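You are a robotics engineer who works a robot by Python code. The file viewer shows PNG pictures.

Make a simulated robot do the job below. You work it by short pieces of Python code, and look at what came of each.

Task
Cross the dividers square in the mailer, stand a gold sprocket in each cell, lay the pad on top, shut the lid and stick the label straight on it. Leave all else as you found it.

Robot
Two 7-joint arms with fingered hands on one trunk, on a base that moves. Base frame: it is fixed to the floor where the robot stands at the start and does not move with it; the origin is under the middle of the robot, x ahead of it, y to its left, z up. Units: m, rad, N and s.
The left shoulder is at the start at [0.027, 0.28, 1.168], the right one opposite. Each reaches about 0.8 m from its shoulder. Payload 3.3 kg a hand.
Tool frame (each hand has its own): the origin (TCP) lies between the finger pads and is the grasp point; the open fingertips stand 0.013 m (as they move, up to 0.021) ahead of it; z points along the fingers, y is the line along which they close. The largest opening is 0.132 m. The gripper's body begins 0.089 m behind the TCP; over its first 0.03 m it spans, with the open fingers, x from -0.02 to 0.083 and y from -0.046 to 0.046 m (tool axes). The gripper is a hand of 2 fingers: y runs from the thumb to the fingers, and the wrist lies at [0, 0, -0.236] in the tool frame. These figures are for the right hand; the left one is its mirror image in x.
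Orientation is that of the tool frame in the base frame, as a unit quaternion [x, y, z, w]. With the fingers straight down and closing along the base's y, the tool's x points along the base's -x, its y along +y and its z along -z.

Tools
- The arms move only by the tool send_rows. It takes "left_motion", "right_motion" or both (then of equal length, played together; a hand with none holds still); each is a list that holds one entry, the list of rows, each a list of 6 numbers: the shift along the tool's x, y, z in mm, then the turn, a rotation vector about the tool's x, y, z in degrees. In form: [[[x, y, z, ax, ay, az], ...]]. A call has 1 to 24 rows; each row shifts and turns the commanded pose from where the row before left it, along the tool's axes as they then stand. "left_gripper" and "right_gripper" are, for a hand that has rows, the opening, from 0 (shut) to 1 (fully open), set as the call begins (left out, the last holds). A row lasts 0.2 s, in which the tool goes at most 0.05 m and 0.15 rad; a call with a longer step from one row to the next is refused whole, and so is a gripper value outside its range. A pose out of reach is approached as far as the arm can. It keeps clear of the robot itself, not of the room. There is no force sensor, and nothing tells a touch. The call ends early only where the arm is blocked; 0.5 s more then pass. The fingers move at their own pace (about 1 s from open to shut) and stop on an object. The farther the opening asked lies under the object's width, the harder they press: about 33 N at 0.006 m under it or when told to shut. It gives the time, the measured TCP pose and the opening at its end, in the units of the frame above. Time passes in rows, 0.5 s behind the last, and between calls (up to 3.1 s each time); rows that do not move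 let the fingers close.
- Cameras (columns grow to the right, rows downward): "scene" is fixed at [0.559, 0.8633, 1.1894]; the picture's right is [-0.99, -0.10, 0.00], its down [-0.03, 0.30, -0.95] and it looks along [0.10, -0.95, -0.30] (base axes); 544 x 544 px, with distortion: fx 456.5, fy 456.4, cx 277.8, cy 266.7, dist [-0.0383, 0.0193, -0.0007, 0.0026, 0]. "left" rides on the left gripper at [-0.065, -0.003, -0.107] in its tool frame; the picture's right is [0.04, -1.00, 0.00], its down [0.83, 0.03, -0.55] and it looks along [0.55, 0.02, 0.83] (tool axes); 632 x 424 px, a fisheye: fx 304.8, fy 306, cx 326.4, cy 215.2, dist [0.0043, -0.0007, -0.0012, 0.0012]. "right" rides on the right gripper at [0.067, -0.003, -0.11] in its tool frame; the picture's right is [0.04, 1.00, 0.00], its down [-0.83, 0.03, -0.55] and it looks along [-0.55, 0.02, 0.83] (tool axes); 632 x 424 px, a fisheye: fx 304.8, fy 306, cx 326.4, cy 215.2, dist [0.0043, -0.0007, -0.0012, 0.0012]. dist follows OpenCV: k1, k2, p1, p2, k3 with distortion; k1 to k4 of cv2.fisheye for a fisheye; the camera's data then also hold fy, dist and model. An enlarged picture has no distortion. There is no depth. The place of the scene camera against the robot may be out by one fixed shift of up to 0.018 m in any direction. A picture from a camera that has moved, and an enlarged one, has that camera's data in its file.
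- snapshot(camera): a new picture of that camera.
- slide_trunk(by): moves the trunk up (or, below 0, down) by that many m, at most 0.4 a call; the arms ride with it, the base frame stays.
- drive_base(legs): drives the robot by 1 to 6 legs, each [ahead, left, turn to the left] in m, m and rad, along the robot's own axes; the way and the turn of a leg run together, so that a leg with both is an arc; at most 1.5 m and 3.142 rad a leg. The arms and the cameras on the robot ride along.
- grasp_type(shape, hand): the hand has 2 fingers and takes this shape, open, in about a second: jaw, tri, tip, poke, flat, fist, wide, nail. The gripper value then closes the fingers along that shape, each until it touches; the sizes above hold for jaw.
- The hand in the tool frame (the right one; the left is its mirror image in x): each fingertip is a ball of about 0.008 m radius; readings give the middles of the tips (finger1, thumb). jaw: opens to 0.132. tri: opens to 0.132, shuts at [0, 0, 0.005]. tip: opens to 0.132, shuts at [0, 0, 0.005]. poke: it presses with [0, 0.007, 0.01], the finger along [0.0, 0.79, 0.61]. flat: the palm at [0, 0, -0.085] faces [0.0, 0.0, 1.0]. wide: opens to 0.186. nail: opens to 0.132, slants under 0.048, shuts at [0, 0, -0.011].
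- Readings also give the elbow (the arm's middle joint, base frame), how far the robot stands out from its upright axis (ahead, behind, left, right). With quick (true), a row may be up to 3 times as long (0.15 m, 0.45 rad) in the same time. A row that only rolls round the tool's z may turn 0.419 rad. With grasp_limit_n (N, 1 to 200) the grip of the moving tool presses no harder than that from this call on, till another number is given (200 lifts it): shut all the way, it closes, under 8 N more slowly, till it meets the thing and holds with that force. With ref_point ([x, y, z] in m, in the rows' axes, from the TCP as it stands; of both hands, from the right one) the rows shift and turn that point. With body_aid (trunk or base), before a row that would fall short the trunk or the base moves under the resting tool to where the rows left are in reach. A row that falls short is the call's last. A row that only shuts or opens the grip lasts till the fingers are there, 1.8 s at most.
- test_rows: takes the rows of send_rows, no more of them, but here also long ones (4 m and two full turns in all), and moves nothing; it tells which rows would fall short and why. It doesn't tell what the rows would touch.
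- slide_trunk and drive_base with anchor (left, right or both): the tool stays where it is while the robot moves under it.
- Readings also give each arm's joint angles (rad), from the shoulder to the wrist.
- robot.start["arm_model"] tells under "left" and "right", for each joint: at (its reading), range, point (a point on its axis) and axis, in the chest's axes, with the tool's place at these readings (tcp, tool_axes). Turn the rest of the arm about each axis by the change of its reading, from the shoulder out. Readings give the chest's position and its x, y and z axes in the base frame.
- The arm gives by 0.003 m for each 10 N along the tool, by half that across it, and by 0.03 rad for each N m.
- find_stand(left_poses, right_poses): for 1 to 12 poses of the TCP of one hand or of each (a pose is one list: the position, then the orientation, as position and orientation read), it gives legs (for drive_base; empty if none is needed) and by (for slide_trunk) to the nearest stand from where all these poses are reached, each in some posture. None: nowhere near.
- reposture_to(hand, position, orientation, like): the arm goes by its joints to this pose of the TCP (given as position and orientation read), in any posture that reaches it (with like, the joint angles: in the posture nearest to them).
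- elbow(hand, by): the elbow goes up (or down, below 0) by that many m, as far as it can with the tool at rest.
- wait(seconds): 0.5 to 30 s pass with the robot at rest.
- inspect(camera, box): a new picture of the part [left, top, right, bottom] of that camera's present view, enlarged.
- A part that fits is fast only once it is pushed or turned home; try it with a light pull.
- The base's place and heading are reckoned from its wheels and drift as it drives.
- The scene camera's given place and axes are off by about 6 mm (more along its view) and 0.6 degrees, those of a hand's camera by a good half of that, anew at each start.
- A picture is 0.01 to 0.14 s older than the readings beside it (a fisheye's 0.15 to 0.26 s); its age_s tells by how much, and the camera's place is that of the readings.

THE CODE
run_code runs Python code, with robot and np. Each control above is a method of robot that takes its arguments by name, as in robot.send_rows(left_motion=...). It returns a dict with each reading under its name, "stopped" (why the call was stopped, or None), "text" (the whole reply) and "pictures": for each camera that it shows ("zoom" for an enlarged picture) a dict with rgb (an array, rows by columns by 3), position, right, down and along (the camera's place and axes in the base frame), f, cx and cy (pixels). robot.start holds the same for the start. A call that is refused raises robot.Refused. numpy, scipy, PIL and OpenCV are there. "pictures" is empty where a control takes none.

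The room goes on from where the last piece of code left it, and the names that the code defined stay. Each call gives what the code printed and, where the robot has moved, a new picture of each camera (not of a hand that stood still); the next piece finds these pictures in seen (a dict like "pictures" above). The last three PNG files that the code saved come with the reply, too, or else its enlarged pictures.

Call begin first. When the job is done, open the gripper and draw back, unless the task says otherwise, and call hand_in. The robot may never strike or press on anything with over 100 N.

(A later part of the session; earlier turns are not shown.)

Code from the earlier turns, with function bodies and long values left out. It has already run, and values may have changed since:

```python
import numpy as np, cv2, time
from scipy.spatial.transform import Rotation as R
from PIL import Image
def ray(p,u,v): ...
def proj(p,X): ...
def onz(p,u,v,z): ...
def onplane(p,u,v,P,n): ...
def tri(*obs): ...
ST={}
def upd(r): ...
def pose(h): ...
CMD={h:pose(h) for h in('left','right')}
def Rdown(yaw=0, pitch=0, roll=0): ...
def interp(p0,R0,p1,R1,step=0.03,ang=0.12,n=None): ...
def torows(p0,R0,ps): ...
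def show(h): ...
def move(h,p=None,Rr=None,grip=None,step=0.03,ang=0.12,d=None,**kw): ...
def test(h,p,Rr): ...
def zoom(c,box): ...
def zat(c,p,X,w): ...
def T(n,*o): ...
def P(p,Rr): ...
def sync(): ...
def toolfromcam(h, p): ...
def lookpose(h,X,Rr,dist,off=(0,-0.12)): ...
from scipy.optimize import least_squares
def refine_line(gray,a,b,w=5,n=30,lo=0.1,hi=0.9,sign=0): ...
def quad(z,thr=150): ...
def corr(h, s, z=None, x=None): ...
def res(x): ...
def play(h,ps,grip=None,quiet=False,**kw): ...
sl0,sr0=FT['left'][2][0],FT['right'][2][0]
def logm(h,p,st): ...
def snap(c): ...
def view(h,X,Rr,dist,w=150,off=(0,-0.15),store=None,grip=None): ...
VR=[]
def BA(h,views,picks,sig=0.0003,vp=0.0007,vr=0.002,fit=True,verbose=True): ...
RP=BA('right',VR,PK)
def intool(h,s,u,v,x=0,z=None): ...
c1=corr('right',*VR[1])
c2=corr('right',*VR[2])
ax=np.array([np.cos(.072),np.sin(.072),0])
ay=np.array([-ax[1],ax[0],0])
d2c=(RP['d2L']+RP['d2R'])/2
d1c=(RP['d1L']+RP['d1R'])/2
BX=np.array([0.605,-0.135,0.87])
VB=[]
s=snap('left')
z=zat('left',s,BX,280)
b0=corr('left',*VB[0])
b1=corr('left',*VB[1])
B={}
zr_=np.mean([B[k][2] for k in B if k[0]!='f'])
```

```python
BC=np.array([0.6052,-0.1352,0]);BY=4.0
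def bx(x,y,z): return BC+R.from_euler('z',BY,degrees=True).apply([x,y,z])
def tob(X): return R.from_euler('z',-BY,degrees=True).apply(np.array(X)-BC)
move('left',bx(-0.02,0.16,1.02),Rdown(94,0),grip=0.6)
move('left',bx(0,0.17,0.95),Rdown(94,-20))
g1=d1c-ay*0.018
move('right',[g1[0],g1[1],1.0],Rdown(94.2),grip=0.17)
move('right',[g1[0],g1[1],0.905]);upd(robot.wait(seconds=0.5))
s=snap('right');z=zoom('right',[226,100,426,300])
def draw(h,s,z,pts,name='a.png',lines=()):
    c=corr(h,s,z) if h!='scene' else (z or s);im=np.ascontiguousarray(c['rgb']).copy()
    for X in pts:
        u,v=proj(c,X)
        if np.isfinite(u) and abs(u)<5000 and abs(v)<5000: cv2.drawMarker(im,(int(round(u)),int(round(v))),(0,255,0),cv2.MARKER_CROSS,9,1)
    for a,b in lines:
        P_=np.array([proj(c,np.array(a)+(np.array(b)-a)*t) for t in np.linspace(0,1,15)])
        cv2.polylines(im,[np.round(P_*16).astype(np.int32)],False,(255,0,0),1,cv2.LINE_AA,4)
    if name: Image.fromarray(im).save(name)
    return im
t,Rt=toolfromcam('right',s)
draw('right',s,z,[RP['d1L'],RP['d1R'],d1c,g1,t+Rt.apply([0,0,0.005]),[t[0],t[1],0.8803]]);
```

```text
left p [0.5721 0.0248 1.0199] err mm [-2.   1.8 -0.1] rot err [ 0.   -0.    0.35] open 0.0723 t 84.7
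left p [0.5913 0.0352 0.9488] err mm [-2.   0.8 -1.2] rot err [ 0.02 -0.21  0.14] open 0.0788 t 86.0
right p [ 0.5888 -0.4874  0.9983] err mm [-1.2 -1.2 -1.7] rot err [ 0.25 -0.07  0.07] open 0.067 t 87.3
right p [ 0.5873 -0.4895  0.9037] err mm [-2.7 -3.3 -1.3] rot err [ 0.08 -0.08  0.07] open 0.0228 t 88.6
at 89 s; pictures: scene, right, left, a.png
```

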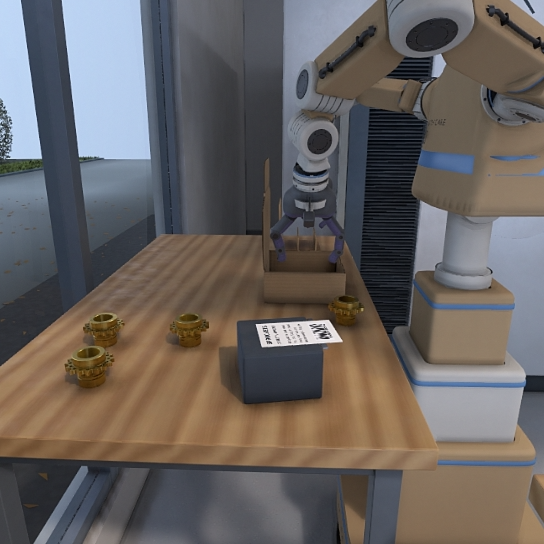

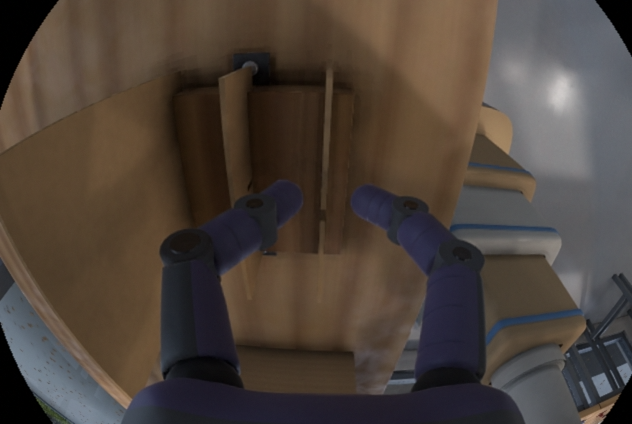

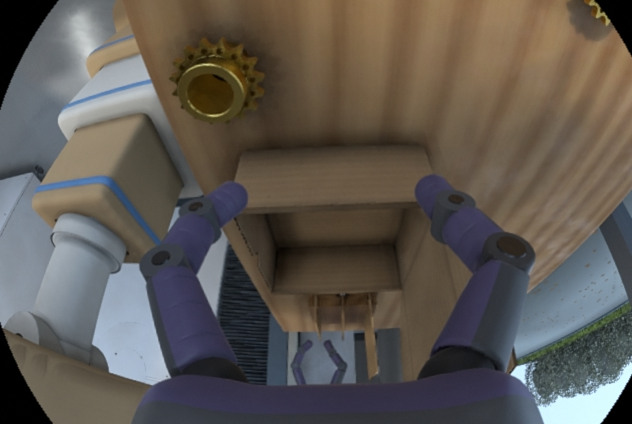

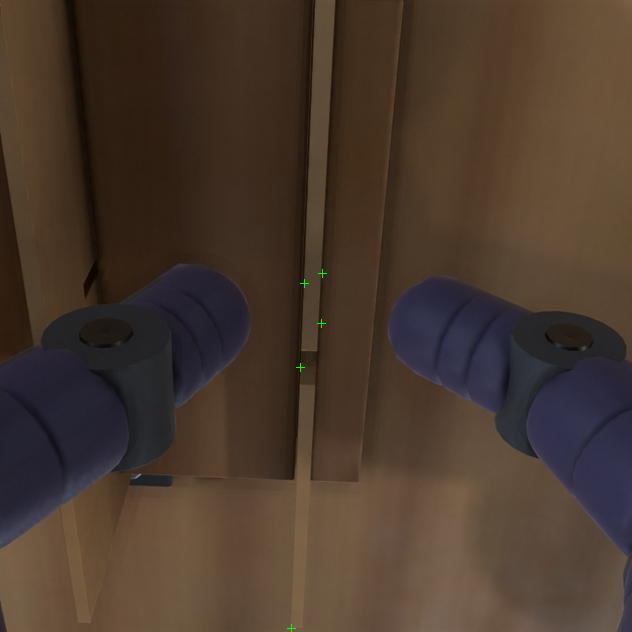

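```python
def est(h,s=None):
    if s is None:
        upd(robot.wait(seconds=0.5));s=snap(h)
    t,Rt=toolfromcam(h,s);p,Rr=pose(h)
    return (t+p)/2,R.concatenate([Rt,Rr]).mean()
def fix(h,s=None):
    e=est(h,s);print('fix',h,np.round((e[0]-CMD[h][0])*1000,1),np.round((CMD[h][1].inv()*e[1]).as_rotvec(degrees=True),2));CMD[h]=e
c=corr('right',s,z)
print(onz(c,324,5,0.8803),onz(c,313,278,0.8803),onz(c,297,620,0.8803),onz(c,309,368,0.8803),t,pose('right')[0])
fix('right',s)
a_,b_=onz(c,324,5,0.8803),onz(c,297,620,0.8803);print(np.degrees(np.arctan2(*(b_-a_)[[1,0]])))
tgt=CMD['right'][0]+ax*((onz(c,313,278,0.8803)-t)@ax)+ay*0.002;tgt[2]=0.8735
move('right',tgt,Rdown(94.2),step=0.01)
play('right',[CMD['right']]*4,grip=0.0)
print(ST['right_fingertips'])
s=snap('right');z=zoom('right',[226,100,426,300])
```

```text
[ 0.592  -0.5328  0.8803] [ 0.5885 -0.4874  0.8803] [ 0.582  -0.3978  0.8803] [ 0.5871 -0.4683  0.8803] [ 0.587  -0.4886  0.9024] [ 0.5878 -0.4879  0.9035]
fix right [-2.7 -2.1 -2. ] [ 0.28 -0.02  0.06]
94.22610545730991
right p [ 0.5918 -0.4852  0.8743] err mm [3.  0.9 0.8] rot err [ 0.  -0.  -0.1] open 0.0231 t 90.1
right p [ 0.5918 -0.4857  0.8745] err mm [3.  0.4 1. ] rot err [-0.08 -0.08 -0.1 ] open 0.0005 t 92.5
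[[-0.0004, 0.0065, 0.0041], [0.0006, -0.0059, 0.0027]]
at 92 s; pictures: scene, right, 133_zoom.png
```

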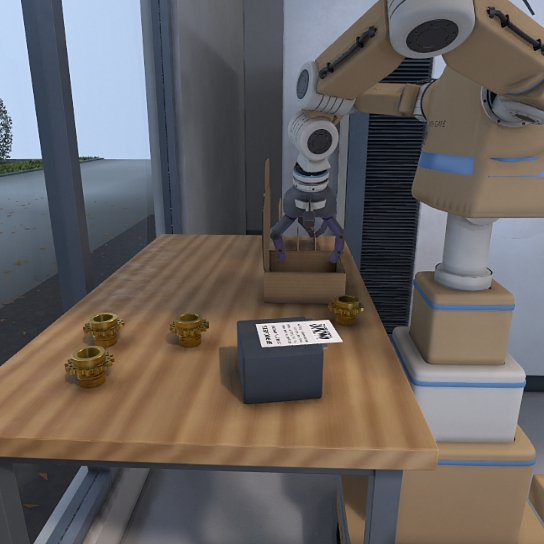

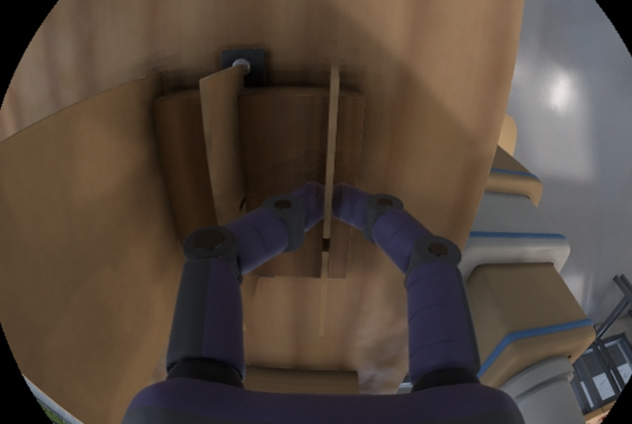

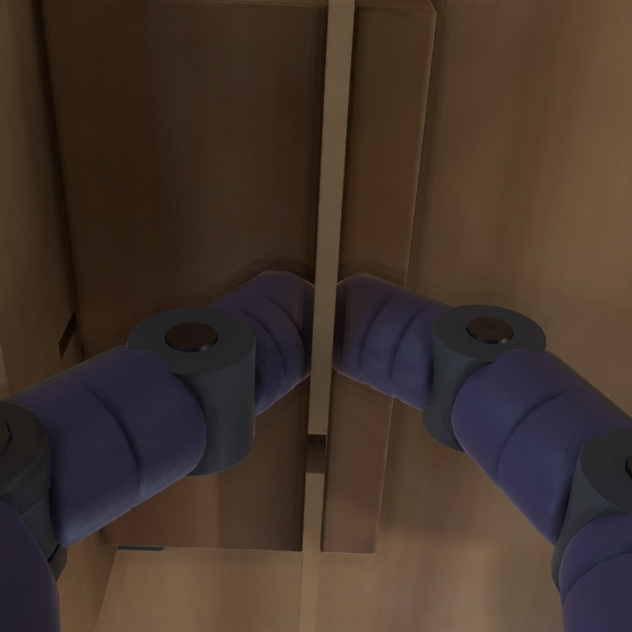

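```python
gr1=est('right')
print(gr1[0])
move('right',d=[0,0,0.025],step=0.006)
move('right',d=[0,0,0.075],step=0.02)
upd(robot.wait(seconds=0.5))
s=snap('right');z=zoom('right',[176,50,476,350])
sl=snap('left');zl_=zat('left',sl,CMD['right'][0]+[0,0,-0.02],110)
```

```text
[ 0.5922 -0.4854  0.8743]
right p [ 0.5924 -0.4837  0.8995] err mm [3.6 2.4 1. ] rot err [ 0.01 -0.16 -0.1 ] open 0.0005 t 95.0
right p [ 0.5932 -0.4843  0.9742] err mm [4.4 1.8 0.7] rot err [ 0.17 -0.16 -0.1 ] open 0.0005 t 96.3
at 97 s; pictures: scene, right, 141_zoom.png, 143_zoom.png
```

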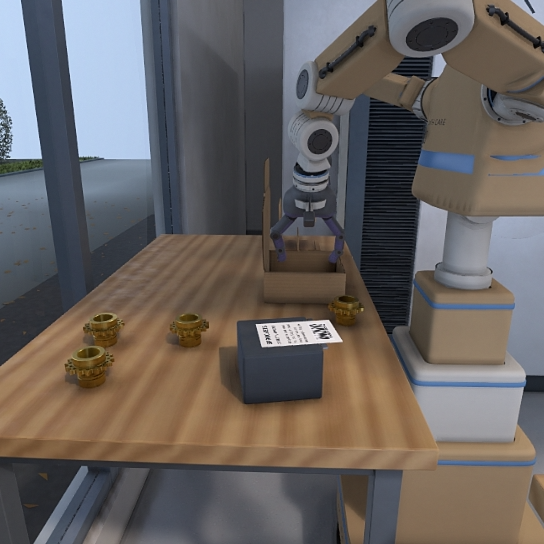

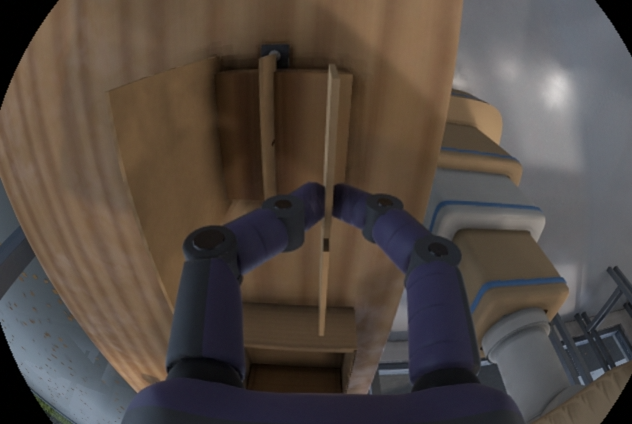

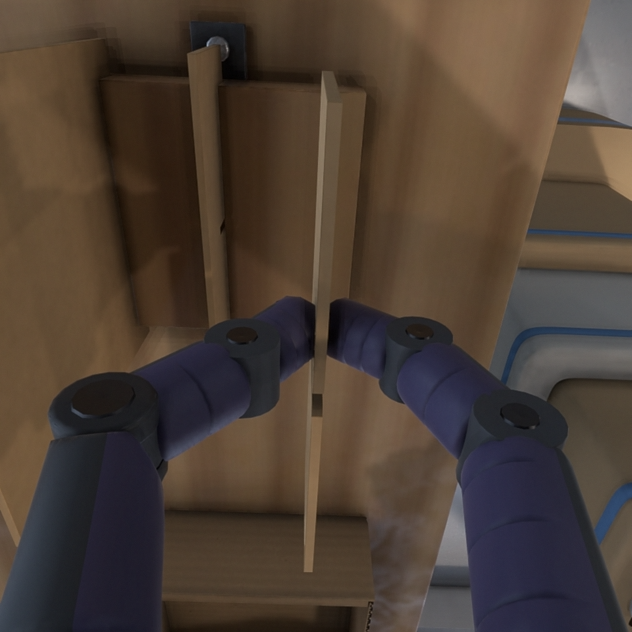

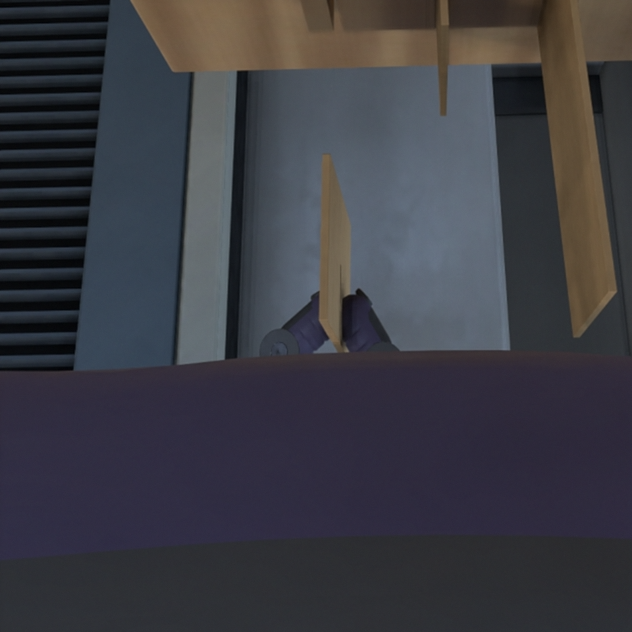

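```python
def toolz(h,s,z,u,v,zz):
    t,Rt=toolfromcam(h,s);c=corr(h,s,z)
    return Rt.inv().apply(onplane(c,u,v,t+Rt.apply([0,0,zz]),Rt.apply([0,0,1]))-t)
e1,e2,e3,e4=toolz('right',s,z,335,103,-0.006),toolz('right',s,z,309,571,-0.006),toolz('right',s,z,327,72,0.049),toolz('right',s,z,317,405,-0.006)
print(e1,e2,e3,e4,np.linalg.norm(e1-e2),np.degrees(np.arctan2((e1-e2)[1],(e1-e2)[0])),np.degrees(np.arctan2(e3[1]-e1[1],0.055)))
fix('right',s)
move('right',bx(0,-0.017,0.975),Rdown(94),step=0.025)
upd(robot.wait(seconds=0.5))
s=snap('right');z=zoom('right',[176,50,476,350])
sl=snap('left');zl_=zat('left',sl,bx(0,0,0.92),170)
fix('right',s)
```

```text
[ 0.0565  0.0004 -0.006 ] [-0.0923  0.0007 -0.006 ] [ 0.0565 -0.0006  0.049 ] [-0.0179  0.0002 -0.006 ] 0.1487930015957974 -0.10171257832517663 -1.0693203422660722
fix right [3.3 1.1 0.4] [-0.06 -0.11 -0.06]
NOTE {'right hand out of reach, approached as far as the arm can': "row 14 (row 14: the arm would meet the robot's body; short by 0.006 m and 0.0 rad)"}
right p [ 0.6072 -0.156   0.9742] err mm [ 0.8 -3.8 -0.8] rot err [-0.  -0.  -0.3] open 0.0004 t 100.6
fix right [-0.9 -0.2  0.8] [-0.05  0.03  0.05]
at 101 s; pictures: scene, right, 148_zoom.png, 150_zoom.png
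```

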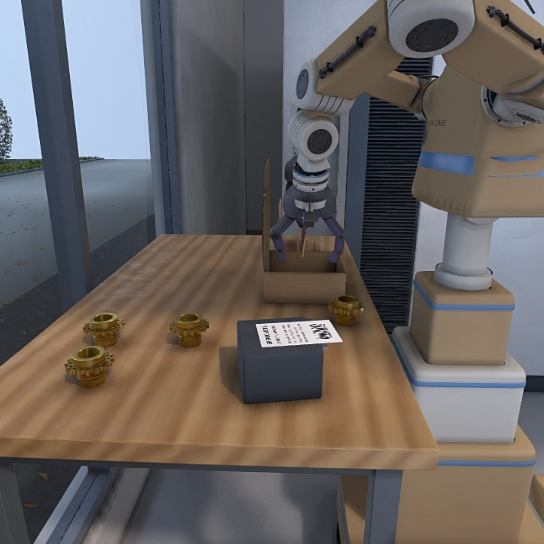

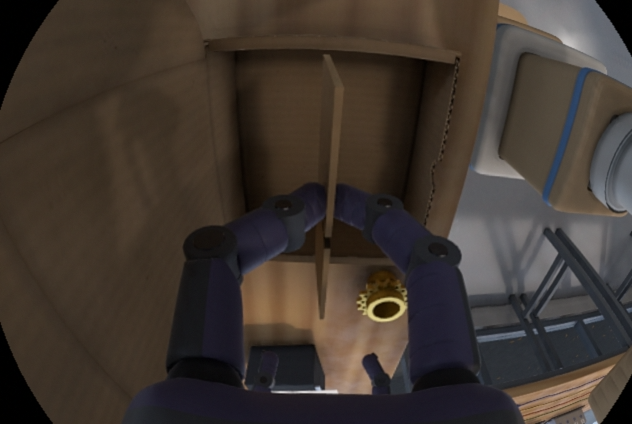

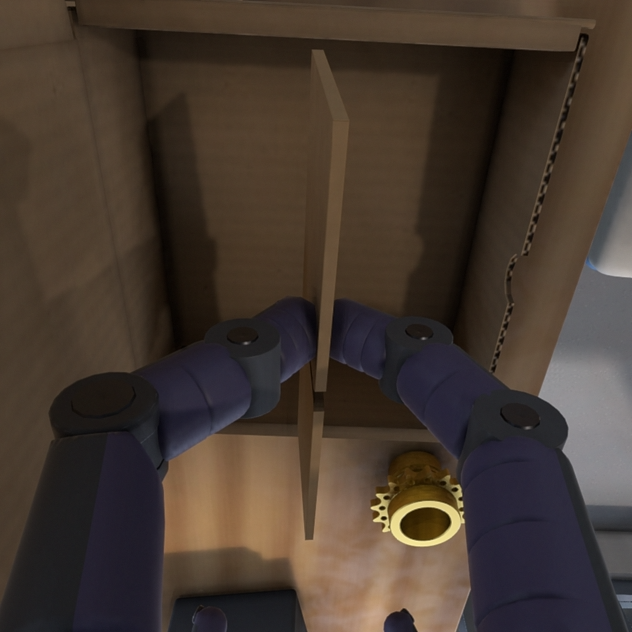

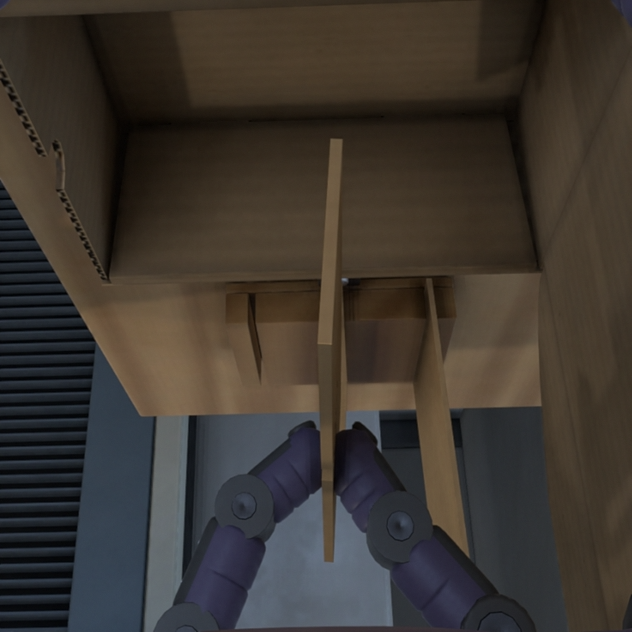

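```python
cr=corr('right',s,z);cl=corr('left',sl,zl_)
Lt,e=tri((cr,309,539),(cl,327,345));print(tob(Lt),e)
Rt_,e=tri((cr,341,120),(cl,329,561));print(tob(Rt_),e)
H=0.055;LEN=0.147
def fitplate(obs,x0,LEN=LEN,H=H):
    # plate frame: x along length, y normal, z up; origin top middle. obs: (cam,(a,b),(u,v)), a in units of half length, b depth from top
    def res(x):
        Rr=R.from_rotvec(x[3:])*x0[1];r=[]
        for c,(a,b),uv in obs: r+=list((proj(c,x[:3]+Rr.apply([a*LEN/2,0,-b*H]))-uv)/c['f']*200)
        return np.r_[r,x[3:]*0.5]
    o=least_squares(res,np.r_[x0[0],0,0,0],x_scale=0.01)
    Rr=R.from_rotvec(o.x[3:])*x0[1];print('fit res mm',np.round(o.fun[:-3],1))
    return o.x[:3],Rr
obs=[(cr,(-1,0),(341,120)),(cr,(-1,1),(318,50)),(cr,(1,0),(309,539)),(cl,(1,0),(327,345)),(cl,(1,1),(336,139)),(cl,(-1,0),(329,561))]
R1=R.from_euler('z',94,degrees=True)
pp,Rp=fitplate(obs,(bx(0,0,0.98),R1));print(tob(pp),(R1.inv()*Rp).as_rotvec(degrees=True),tob(CMD['right'][0]))
print(ST['right_joint angles'],ST['right_elbow'],ST['left_elbow'],ST['right_fingertips'])
```

```text
[-0.0008  0.0728  0.9673] [0.0011 0.0011]
[-0.0017 -0.0756  0.9867] [0.0007 0.0007]
fit res mm [-0.1  0.1 -0.2  0.7 -1.1 -1.6 -0.9  1.1 -0.3  0.1 -0.9  0.2]
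[-0.0015 -0.0027  0.9772] [-5.1448  7.61   -0.3209] [-0.0004 -0.021   0.975 ]
[1.899, -0.265, -1.916, 1.255, -1.25, 0.415, -0.038] [0.5272, -0.3491, 1.3266] [0.4483, 0.2721, 1.3217] [[-0.0004, 0.0065, 0.0041], [0.0006, -0.0059, 0.0027]]
at 101 s; pictures: none, as the robot has not moved
```

```python
def hold(h,pp,Rp):
    p,Rr=CMD[h];return Rr.inv().apply(pp-p),Rr.inv()*Rp
def toolfor(G,pp,Rp):
    Rr=Rp*G[1].inv();return pp-Rr.apply(G[0]),Rr
G1=hold('right',pp,Rp)
move('right',*toolfor(G1,bx(0,0,0.965),R1),step=0.01,ang=0.04)
move('right',*toolfor(G1,bx(0,0,0.945),R1),step=0.01,ang=0.04)
upd(robot.wait(seconds=0.5))
s=snap('right');z=zoom('right',[176,50,476,350])
sl=snap('left');zl_=zat('left',sl,bx(0,0,0.90),170)
fix('right',s)
def platelines(pp,Rp,LEN=LEN,H=H):
    c=[pp+Rp.apply([a*LEN/2,0,-b*H]) for a,b in[(-1,0),(1,0),(1,1),(-1,1)]];return c
p_,R_=CMD['right'];cs=platelines(p_+R_.apply(G1[0]),R_*G1[1])
Image.fromarray(np.hstack([draw('right',s,z,cs,None),draw('left',sl,zl_,cs,None)])).save('a.png')
```

```text
right p [ 0.607  -0.1541  0.9606] err mm [-0.4 -1.2  0.3] rot err [0.03 0.01 0.42] open 0.0004 t 102.4
right p [ 0.6063 -0.1534  0.9403] err mm [-1.1 -0.5 -0. ] rot err [0.03 0.01 0.42] open 0.0004 t 103.3
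fix right [-1.6 -0.2  0. ] [-0.01 -0.03  0.39]
at 104 s; pictures: scene, right, a.png
```

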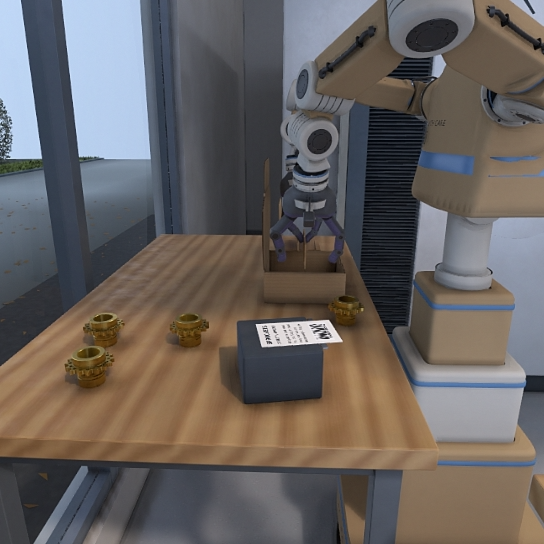

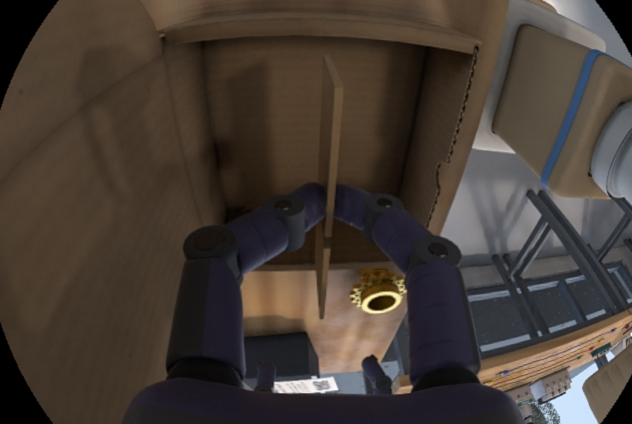

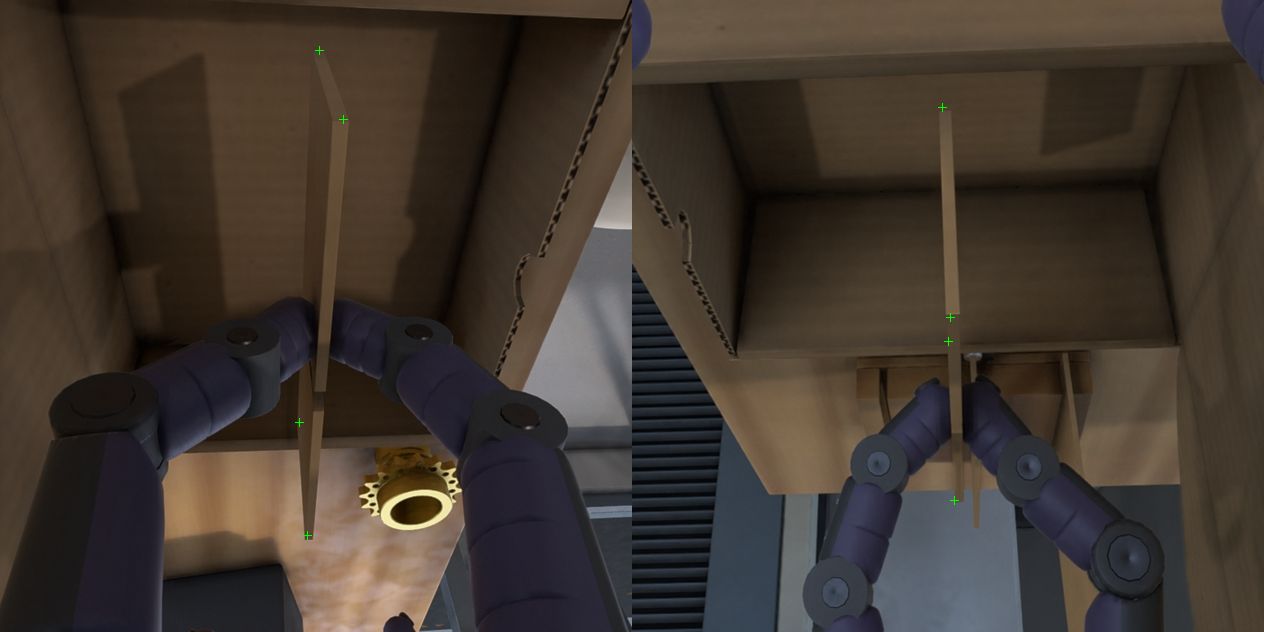

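```python
move('right',*toolfor(G1,bx(0,0,0.885),R1),step=0.01,ang=0.04)
upd(robot.wait(seconds=0.5))
s=snap('right');fix('right',s)
ims=[];Z=[]
for zt_ in(0.881,0.8785,0.8765):
    move('right',*toolfor(G1,bx(0,0,zt_),R1),step=0.002);upd(robot.wait(seconds=0.5))
    s=snap('right');z=zoom('right',[176,50,476,350]);zl_=zat('left',sl,bx(0,0,0.87),80);Z.append((s,z,zl_))
    print(toolfromcam('right',s)[0])
Image.fromarray(np.hstack([q[1]['rgb'][:,150:480] for q in Z])).save('a.png')
Image.fromarray(np.hstack([q[2]['rgb'][:,150:480] for q in Z])).save('b.png')
```

```text
right p [ 0.6069 -0.1533  0.8784] err mm [-0.5 -0.4 -1.9] rot err [ 0.31  0.2  -0.16] open 0.0004 t 105.6
fix right [-0.7 -0.7 -1.2] [ 0.31  0.14 -0.13]
right p [ 0.6102 -0.1522  0.8776] err mm [2.8 0.7 1.3] rot err [-0.24 -0.22 -0.14] open 0.0004 t 106.8
[ 0.6088 -0.1531  0.878 ]
right p [ 0.6095 -0.1525  0.8756] err mm [2.1 0.4 1.8] rot err [-0.24 -0.22 -0.14] open 0.0004 t 108.2
[ 0.6093 -0.1532  0.8764]
right p [ 0.6093 -0.1534  0.8736] err mm [ 1.9 -0.5  1.8] rot err [-0.24 -0.22 -0.14] open 0.0004 t 109.1
[ 0.6096 -0.1529  0.874 ]
at 110 s; pictures: scene, right, a.png, b.png
```

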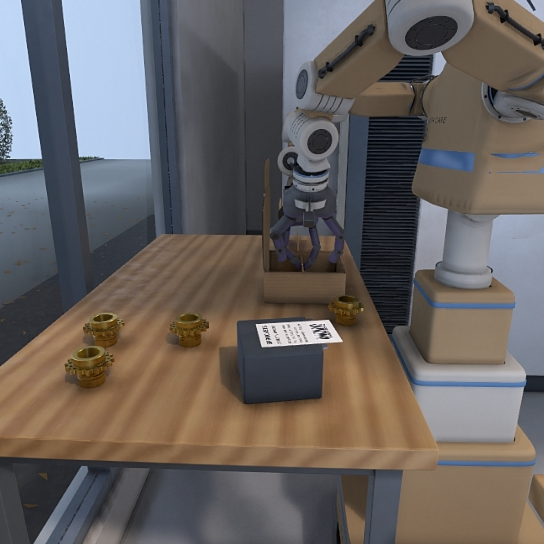

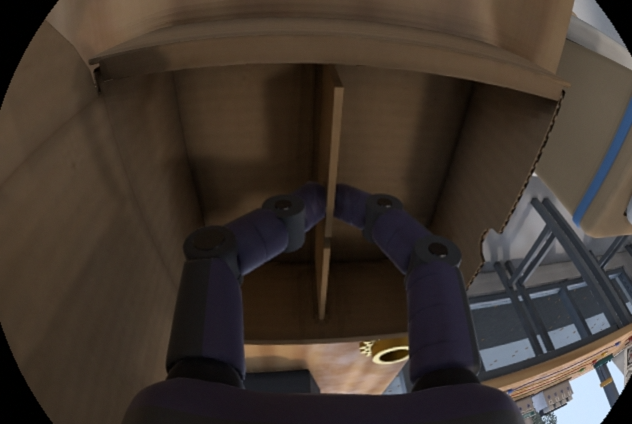

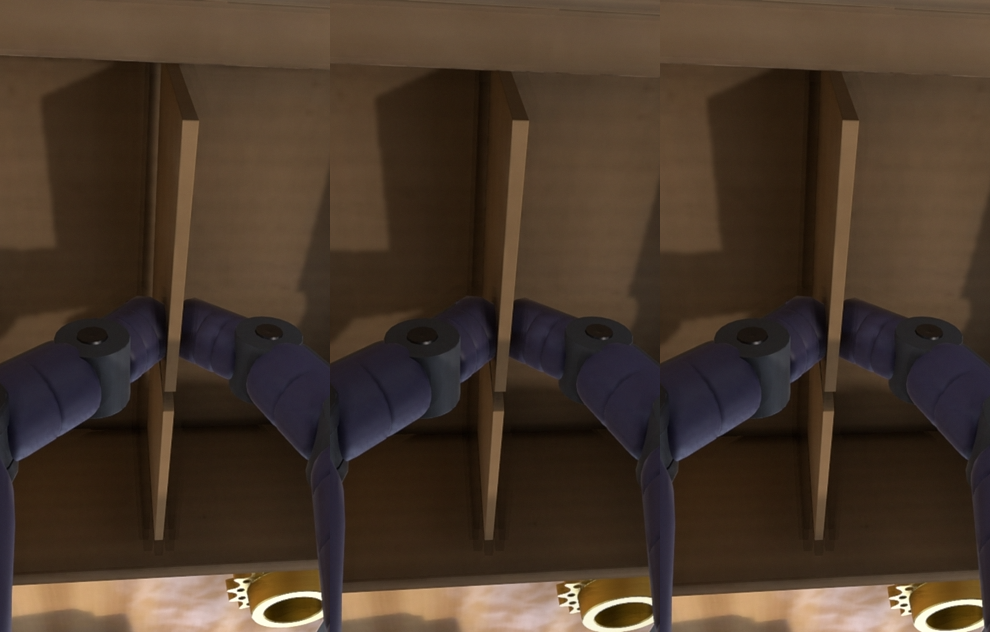

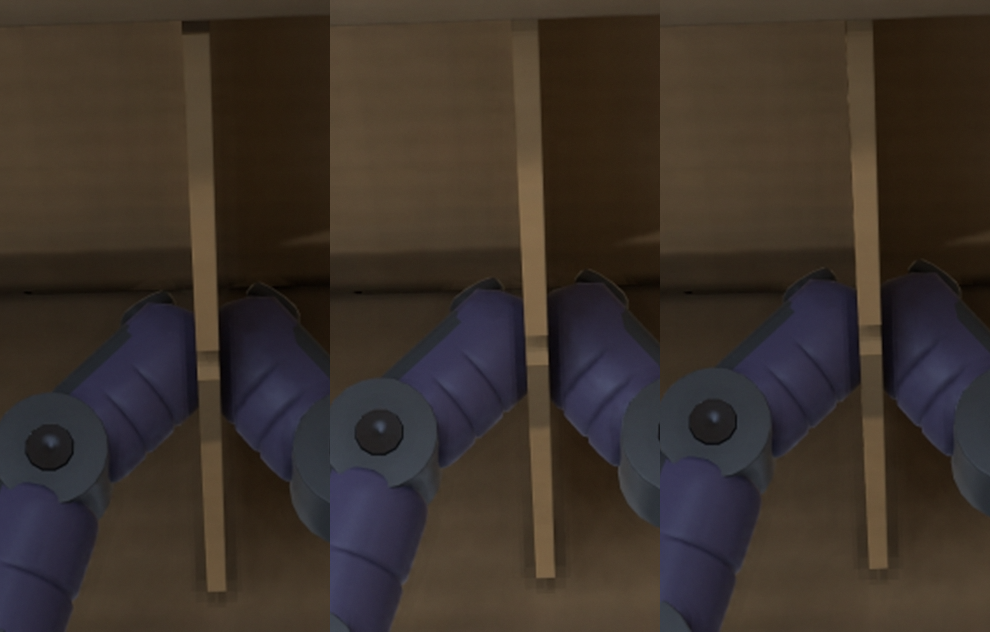

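```python
for k in range(2):
    move('right',d=[0,0,-0.0013]);upd(robot.wait(seconds=0.5))
    s=snap('right');z=zoom('right',[176,50,476,350]);zl_=zat('left',sl,bx(0,0,0.87),80);Z.append((s,z,zl_))
    print(toolfromcam('right',s)[0],ST['right_fingertips'])
Image.fromarray(np.hstack([q[1]['rgb'][:,150:480] for q in Z[-3:]])).save('a.png')
Image.fromarray(np.hstack([q[2]['rgb'][:,150:480] for q in Z[-3:]])).save('b.png')
```

```text
right p [ 0.61   -0.1525  0.8727] err mm [2.6 0.4 2.2] rot err [-0.24 -0.22 -0.14] open 0.0005 t 110.1
[ 0.6099 -0.1526  0.8718] [[-0.0004, 0.0065, 0.0041], [0.0006, -0.0059, 0.0027]]
right p [ 0.6103 -0.1542  0.8711] err mm [ 2.9 -1.3  1.9] rot err [-0.24 -0.22 -0.14] open 0.0006 t 111.5
[ 0.6093 -0.1538  0.8711] [[-0.0004, 0.0065, 0.0041], [0.0006, -0.0059, 0.0027]]
at 112 s; pictures: scene, right, a.png, b.png
```

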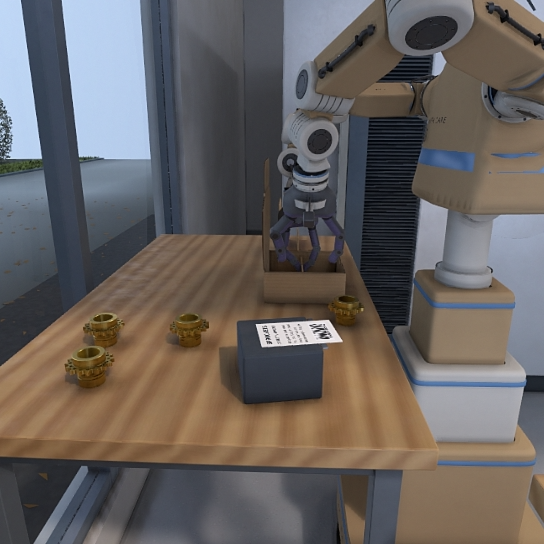

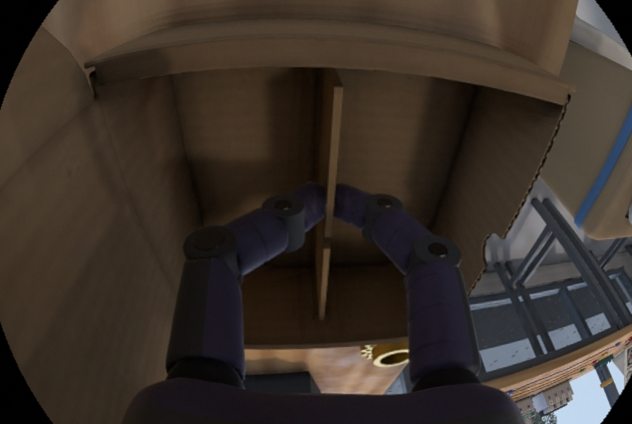

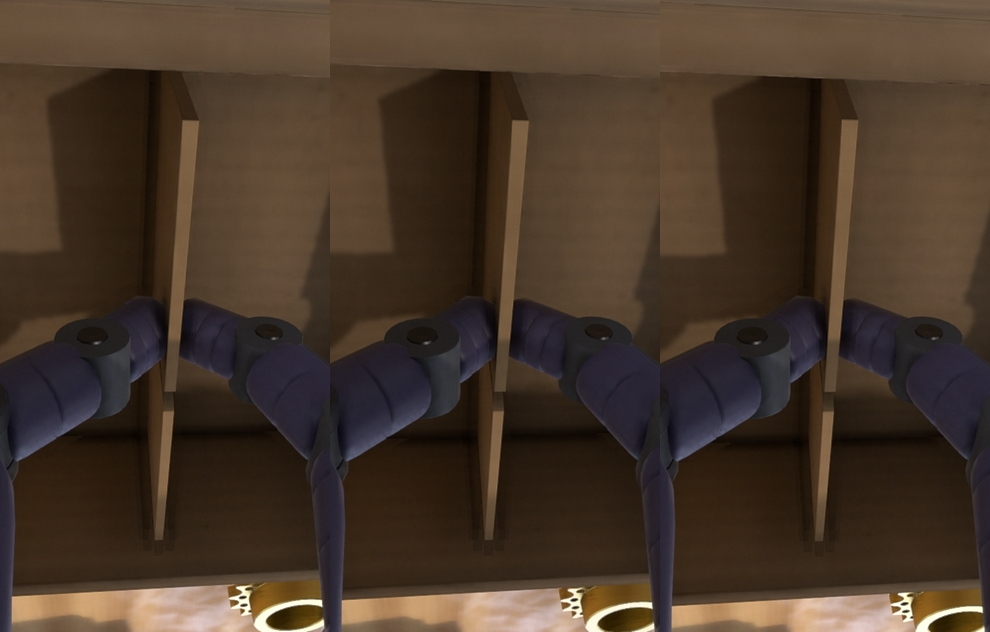

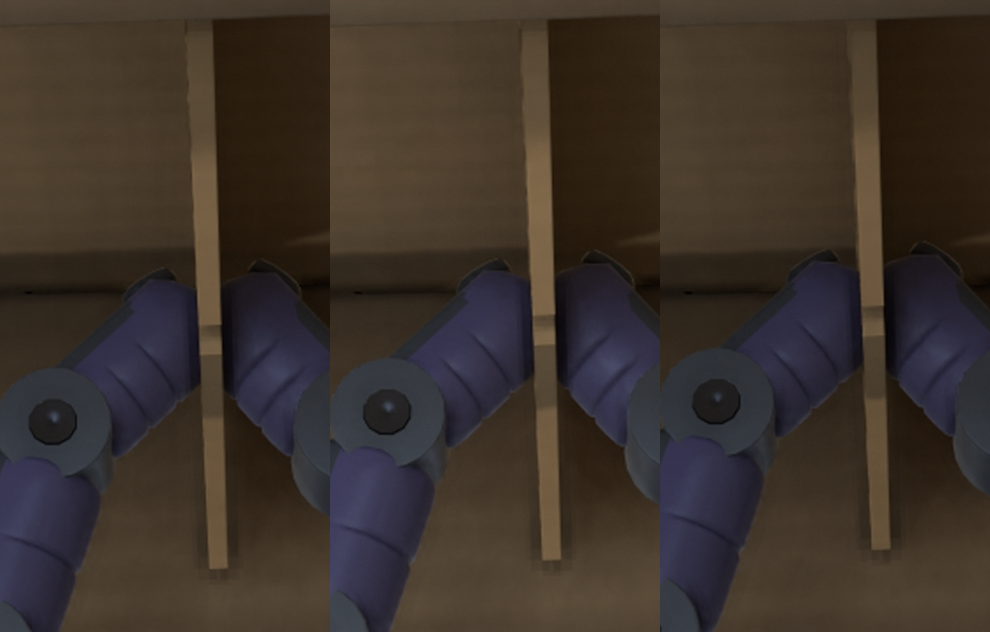

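```python
zl_=zat('left',sl,bx(0,0,0.87),170);cl=corr('left',sl,zl_)
im=np.clip(zl_['rgb'].astype(float)*2.0,0,255).astype(np.uint8);Image.fromarray(im).save('a.png')
s=snap('right');z=zoom('right',[176,50,476,350]);cr=corr('right',s,z)
im=np.clip(z['rgb'].astype(float)*2.5,0,255).astype(np.uint8);Image.fromarray(im).save('b.png')
c=corr('left',sl,Z[-1][2])
print(tob(onplane(c,150+100,292,bx(0,-0.0835,0),ay)))
print('slot',tob(onplane(c,150+873-660,321,bx(0,0,0),ay)),'Rtop',tob(onplane(c,150+880-660,550,bx(0,-0.0735,0),ay)))
```

```text
[-0.0146 -0.0835  0.8208]
slot [0.0038 0.     0.8753] Rtop [ 0.0045 -0.0735  0.8754]
at 112 s; pictures: a.png, b.png
```

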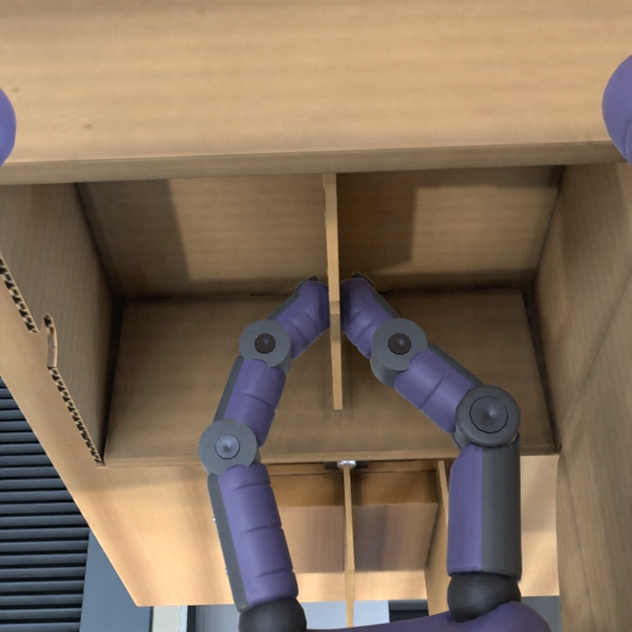

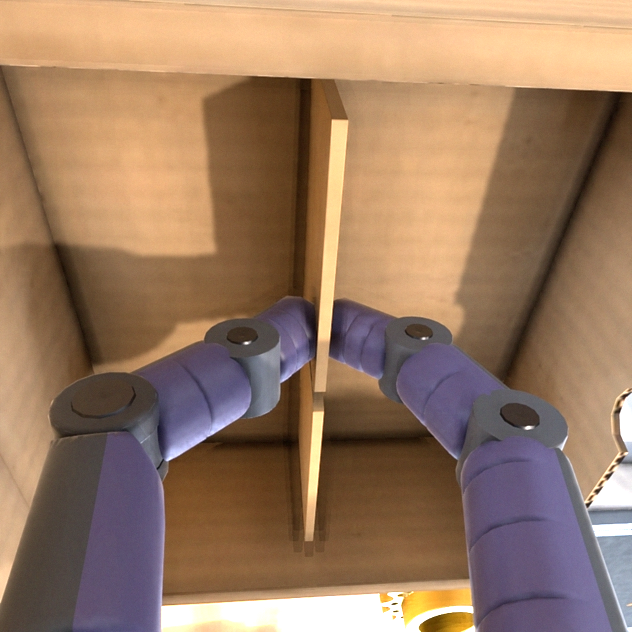

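```python
play('right',[CMD['right']]*4,grip=0.055);upd(robot.wait(seconds=0.5))
print(ST['right_fingertips'])
def br(z,g=2.0): return np.clip(z['rgb'].astype(float)*g,0,255).astype(np.uint8)
s=snap('right');z=zoom('right',[176,50,476,350]);zl_=zat('left',sl,bx(0,0,0.87),80)
Image.fromarray(np.hstack([br(z),br(zl_)])).save('a.png')
```

```text
right p [ 0.6103 -0.1541  0.8707] err mm [ 2.9 -1.2  1.5] rot err [-0.24 -0.22 -0.14] open 0.0064 t 113.3
[[-0.0009, 0.0091, 0.0055], [0.0, -0.0102, 0.0041]]
at 114 s; pictures: scene, right, a.png
```

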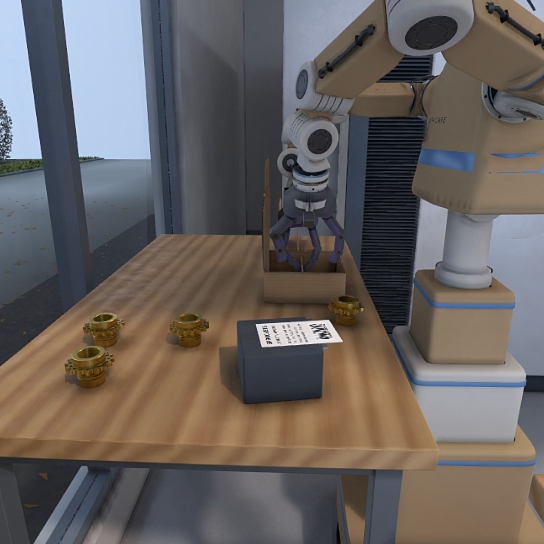

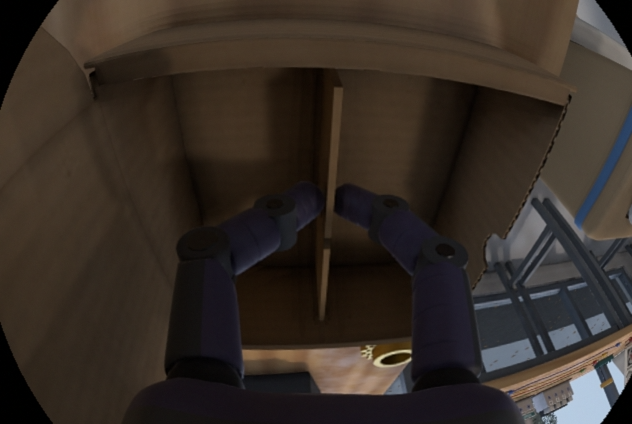

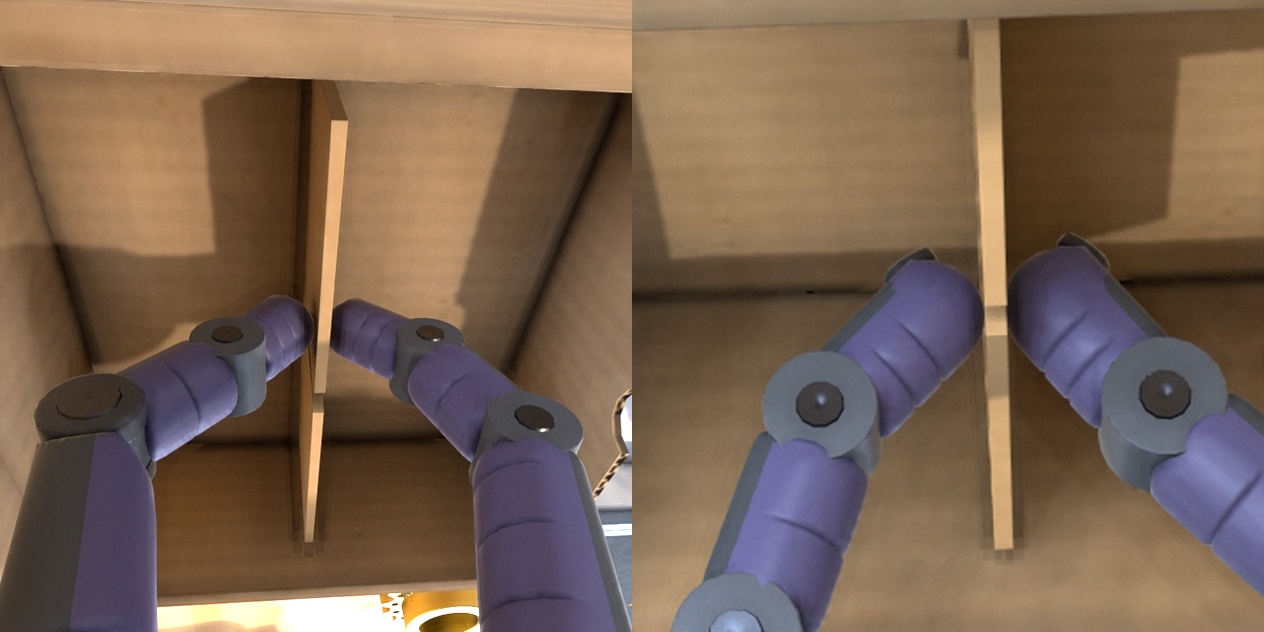

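```python
play('right',[CMD['right']]*3,grip=0.17)
move('right',d=[0,0,0.03],step=0.01)
move('right',bx(-0.01,-0.04,0.99),Rdown(94))
upd(robot.wait(seconds=0.5))
zl_=zat('left',sl,bx(0,0,0.87),130);D1obs=(sl,zl_)
s=snap('right');z=zat('right',s,bx(0,0,0.87),240);D1obsR=(s,z)
Image.fromarray(np.hstack([br(z,1.6),br(zl_,1.6)])).save('a.png')
move('right',[0.60,-0.46,1.02],Rdown(40))
move('right',[0.60,-0.46,1.02],Rdown(-30))
move('right',[0.615,-0.465,1.0],Rdown(-85.8),grip=0.12)
print(ST['right_joint angles'])
```

```text
right p [ 0.6104 -0.1541  0.8707] err mm [ 3.  -1.2  1.5] rot err [-0.24 -0.22 -0.14] open 0.0222 t 114.8
right p [ 0.6097 -0.1544  0.9007] err mm [ 2.3 -1.5  1.5] rot err [-0.24 -0.22 -0.14] open 0.0221 t 115.8
right p [ 0.6015 -0.1758  0.9912] err mm [3.5 0.  1.2] rot err [ 0.08 -0.08 -0.05] open 0.0221 t 117.1
right p [ 0.6023 -0.459   1.0241] err mm [2.3 1.  4.1] rot err [-0.08  0.22 -0.13] open 0.0221 t 120.7
right p [ 0.6039 -0.4615  1.0214] err mm [ 3.9 -1.5  1.4] rot err [-0.18  0.64 -0.2 ] open 0.0221 t 123.2
right p [ 0.6171 -0.4659  1.0005] err mm [ 2.1 -0.9  0.5] rot err [0.31 0.34 0.07] open 0.0163 t 125.5
[2.073, 0.728, -2.056, 1.96, -1.297, 0.281, 2.749]
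at 126 s; pictures: scene, right, a.png
```

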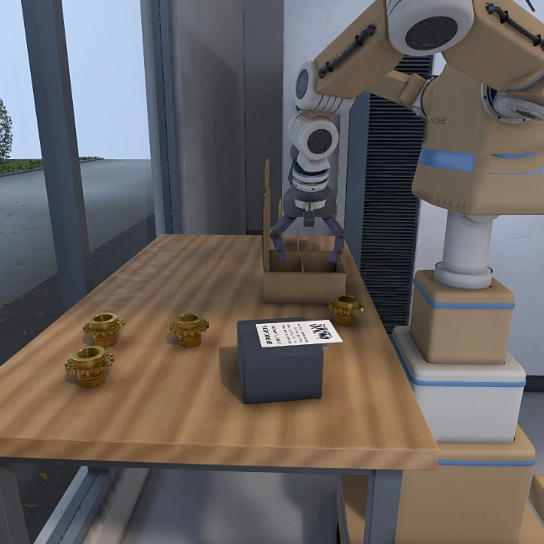

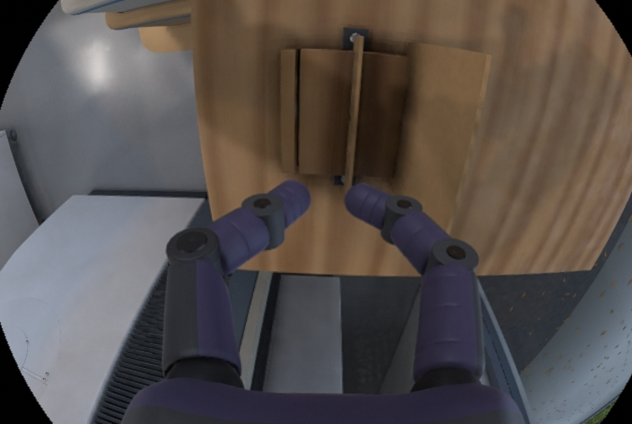

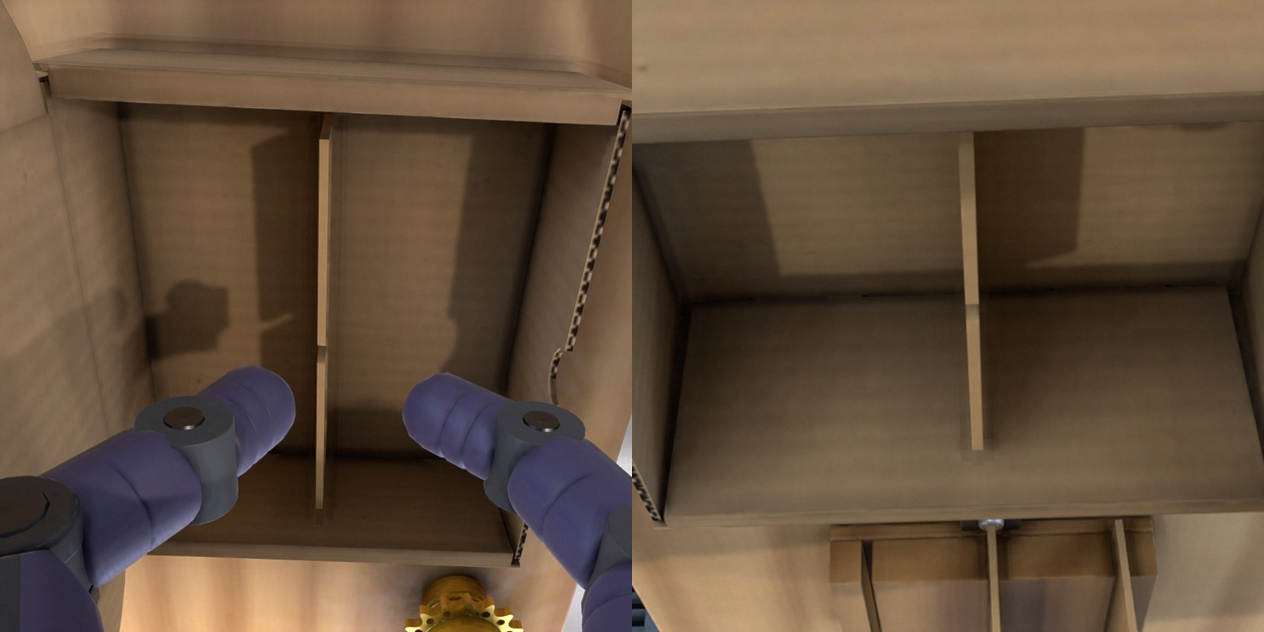

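```python
R2g=Rdown(-85.8,0,5)
fix('right')
move('right',[d2c[0]-0.003,d2c[1],0.97],R2g)
move('right',[d2c[0]-0.001,d2c[1],0.90],R2g,step=0.015)
upd(robot.wait(seconds=0.5))
s=snap('right');z=zoom('right',[176,30,516,370]);fix('right',s)
t,Rt=toolfromcam('right',s)
draw('right',s,z,[RP['d2L'],RP['d2R'],d2c,[t[0],t[1],0.8803]]);
```

```text
fix right [ 2.7 -1.2  0.8] [0.33 0.28 0.  ]
right p [ 0.6351 -0.4629  0.9705] err mm [-0.1  1.2  0.5] rot err [ 0.23 -0.26  0.05] open 0.0164 t 126.9
right p [ 0.6383 -0.4636  0.8994] err mm [ 1.1  0.5 -0.6] rot err [ 0.14 -0.18 -0.03] open 0.0164 t 128.3
fix right [ 0. -1. -0.] [ 0.09 -0.17 -0.04]
at 129 s; pictures: scene, right, a.png
```

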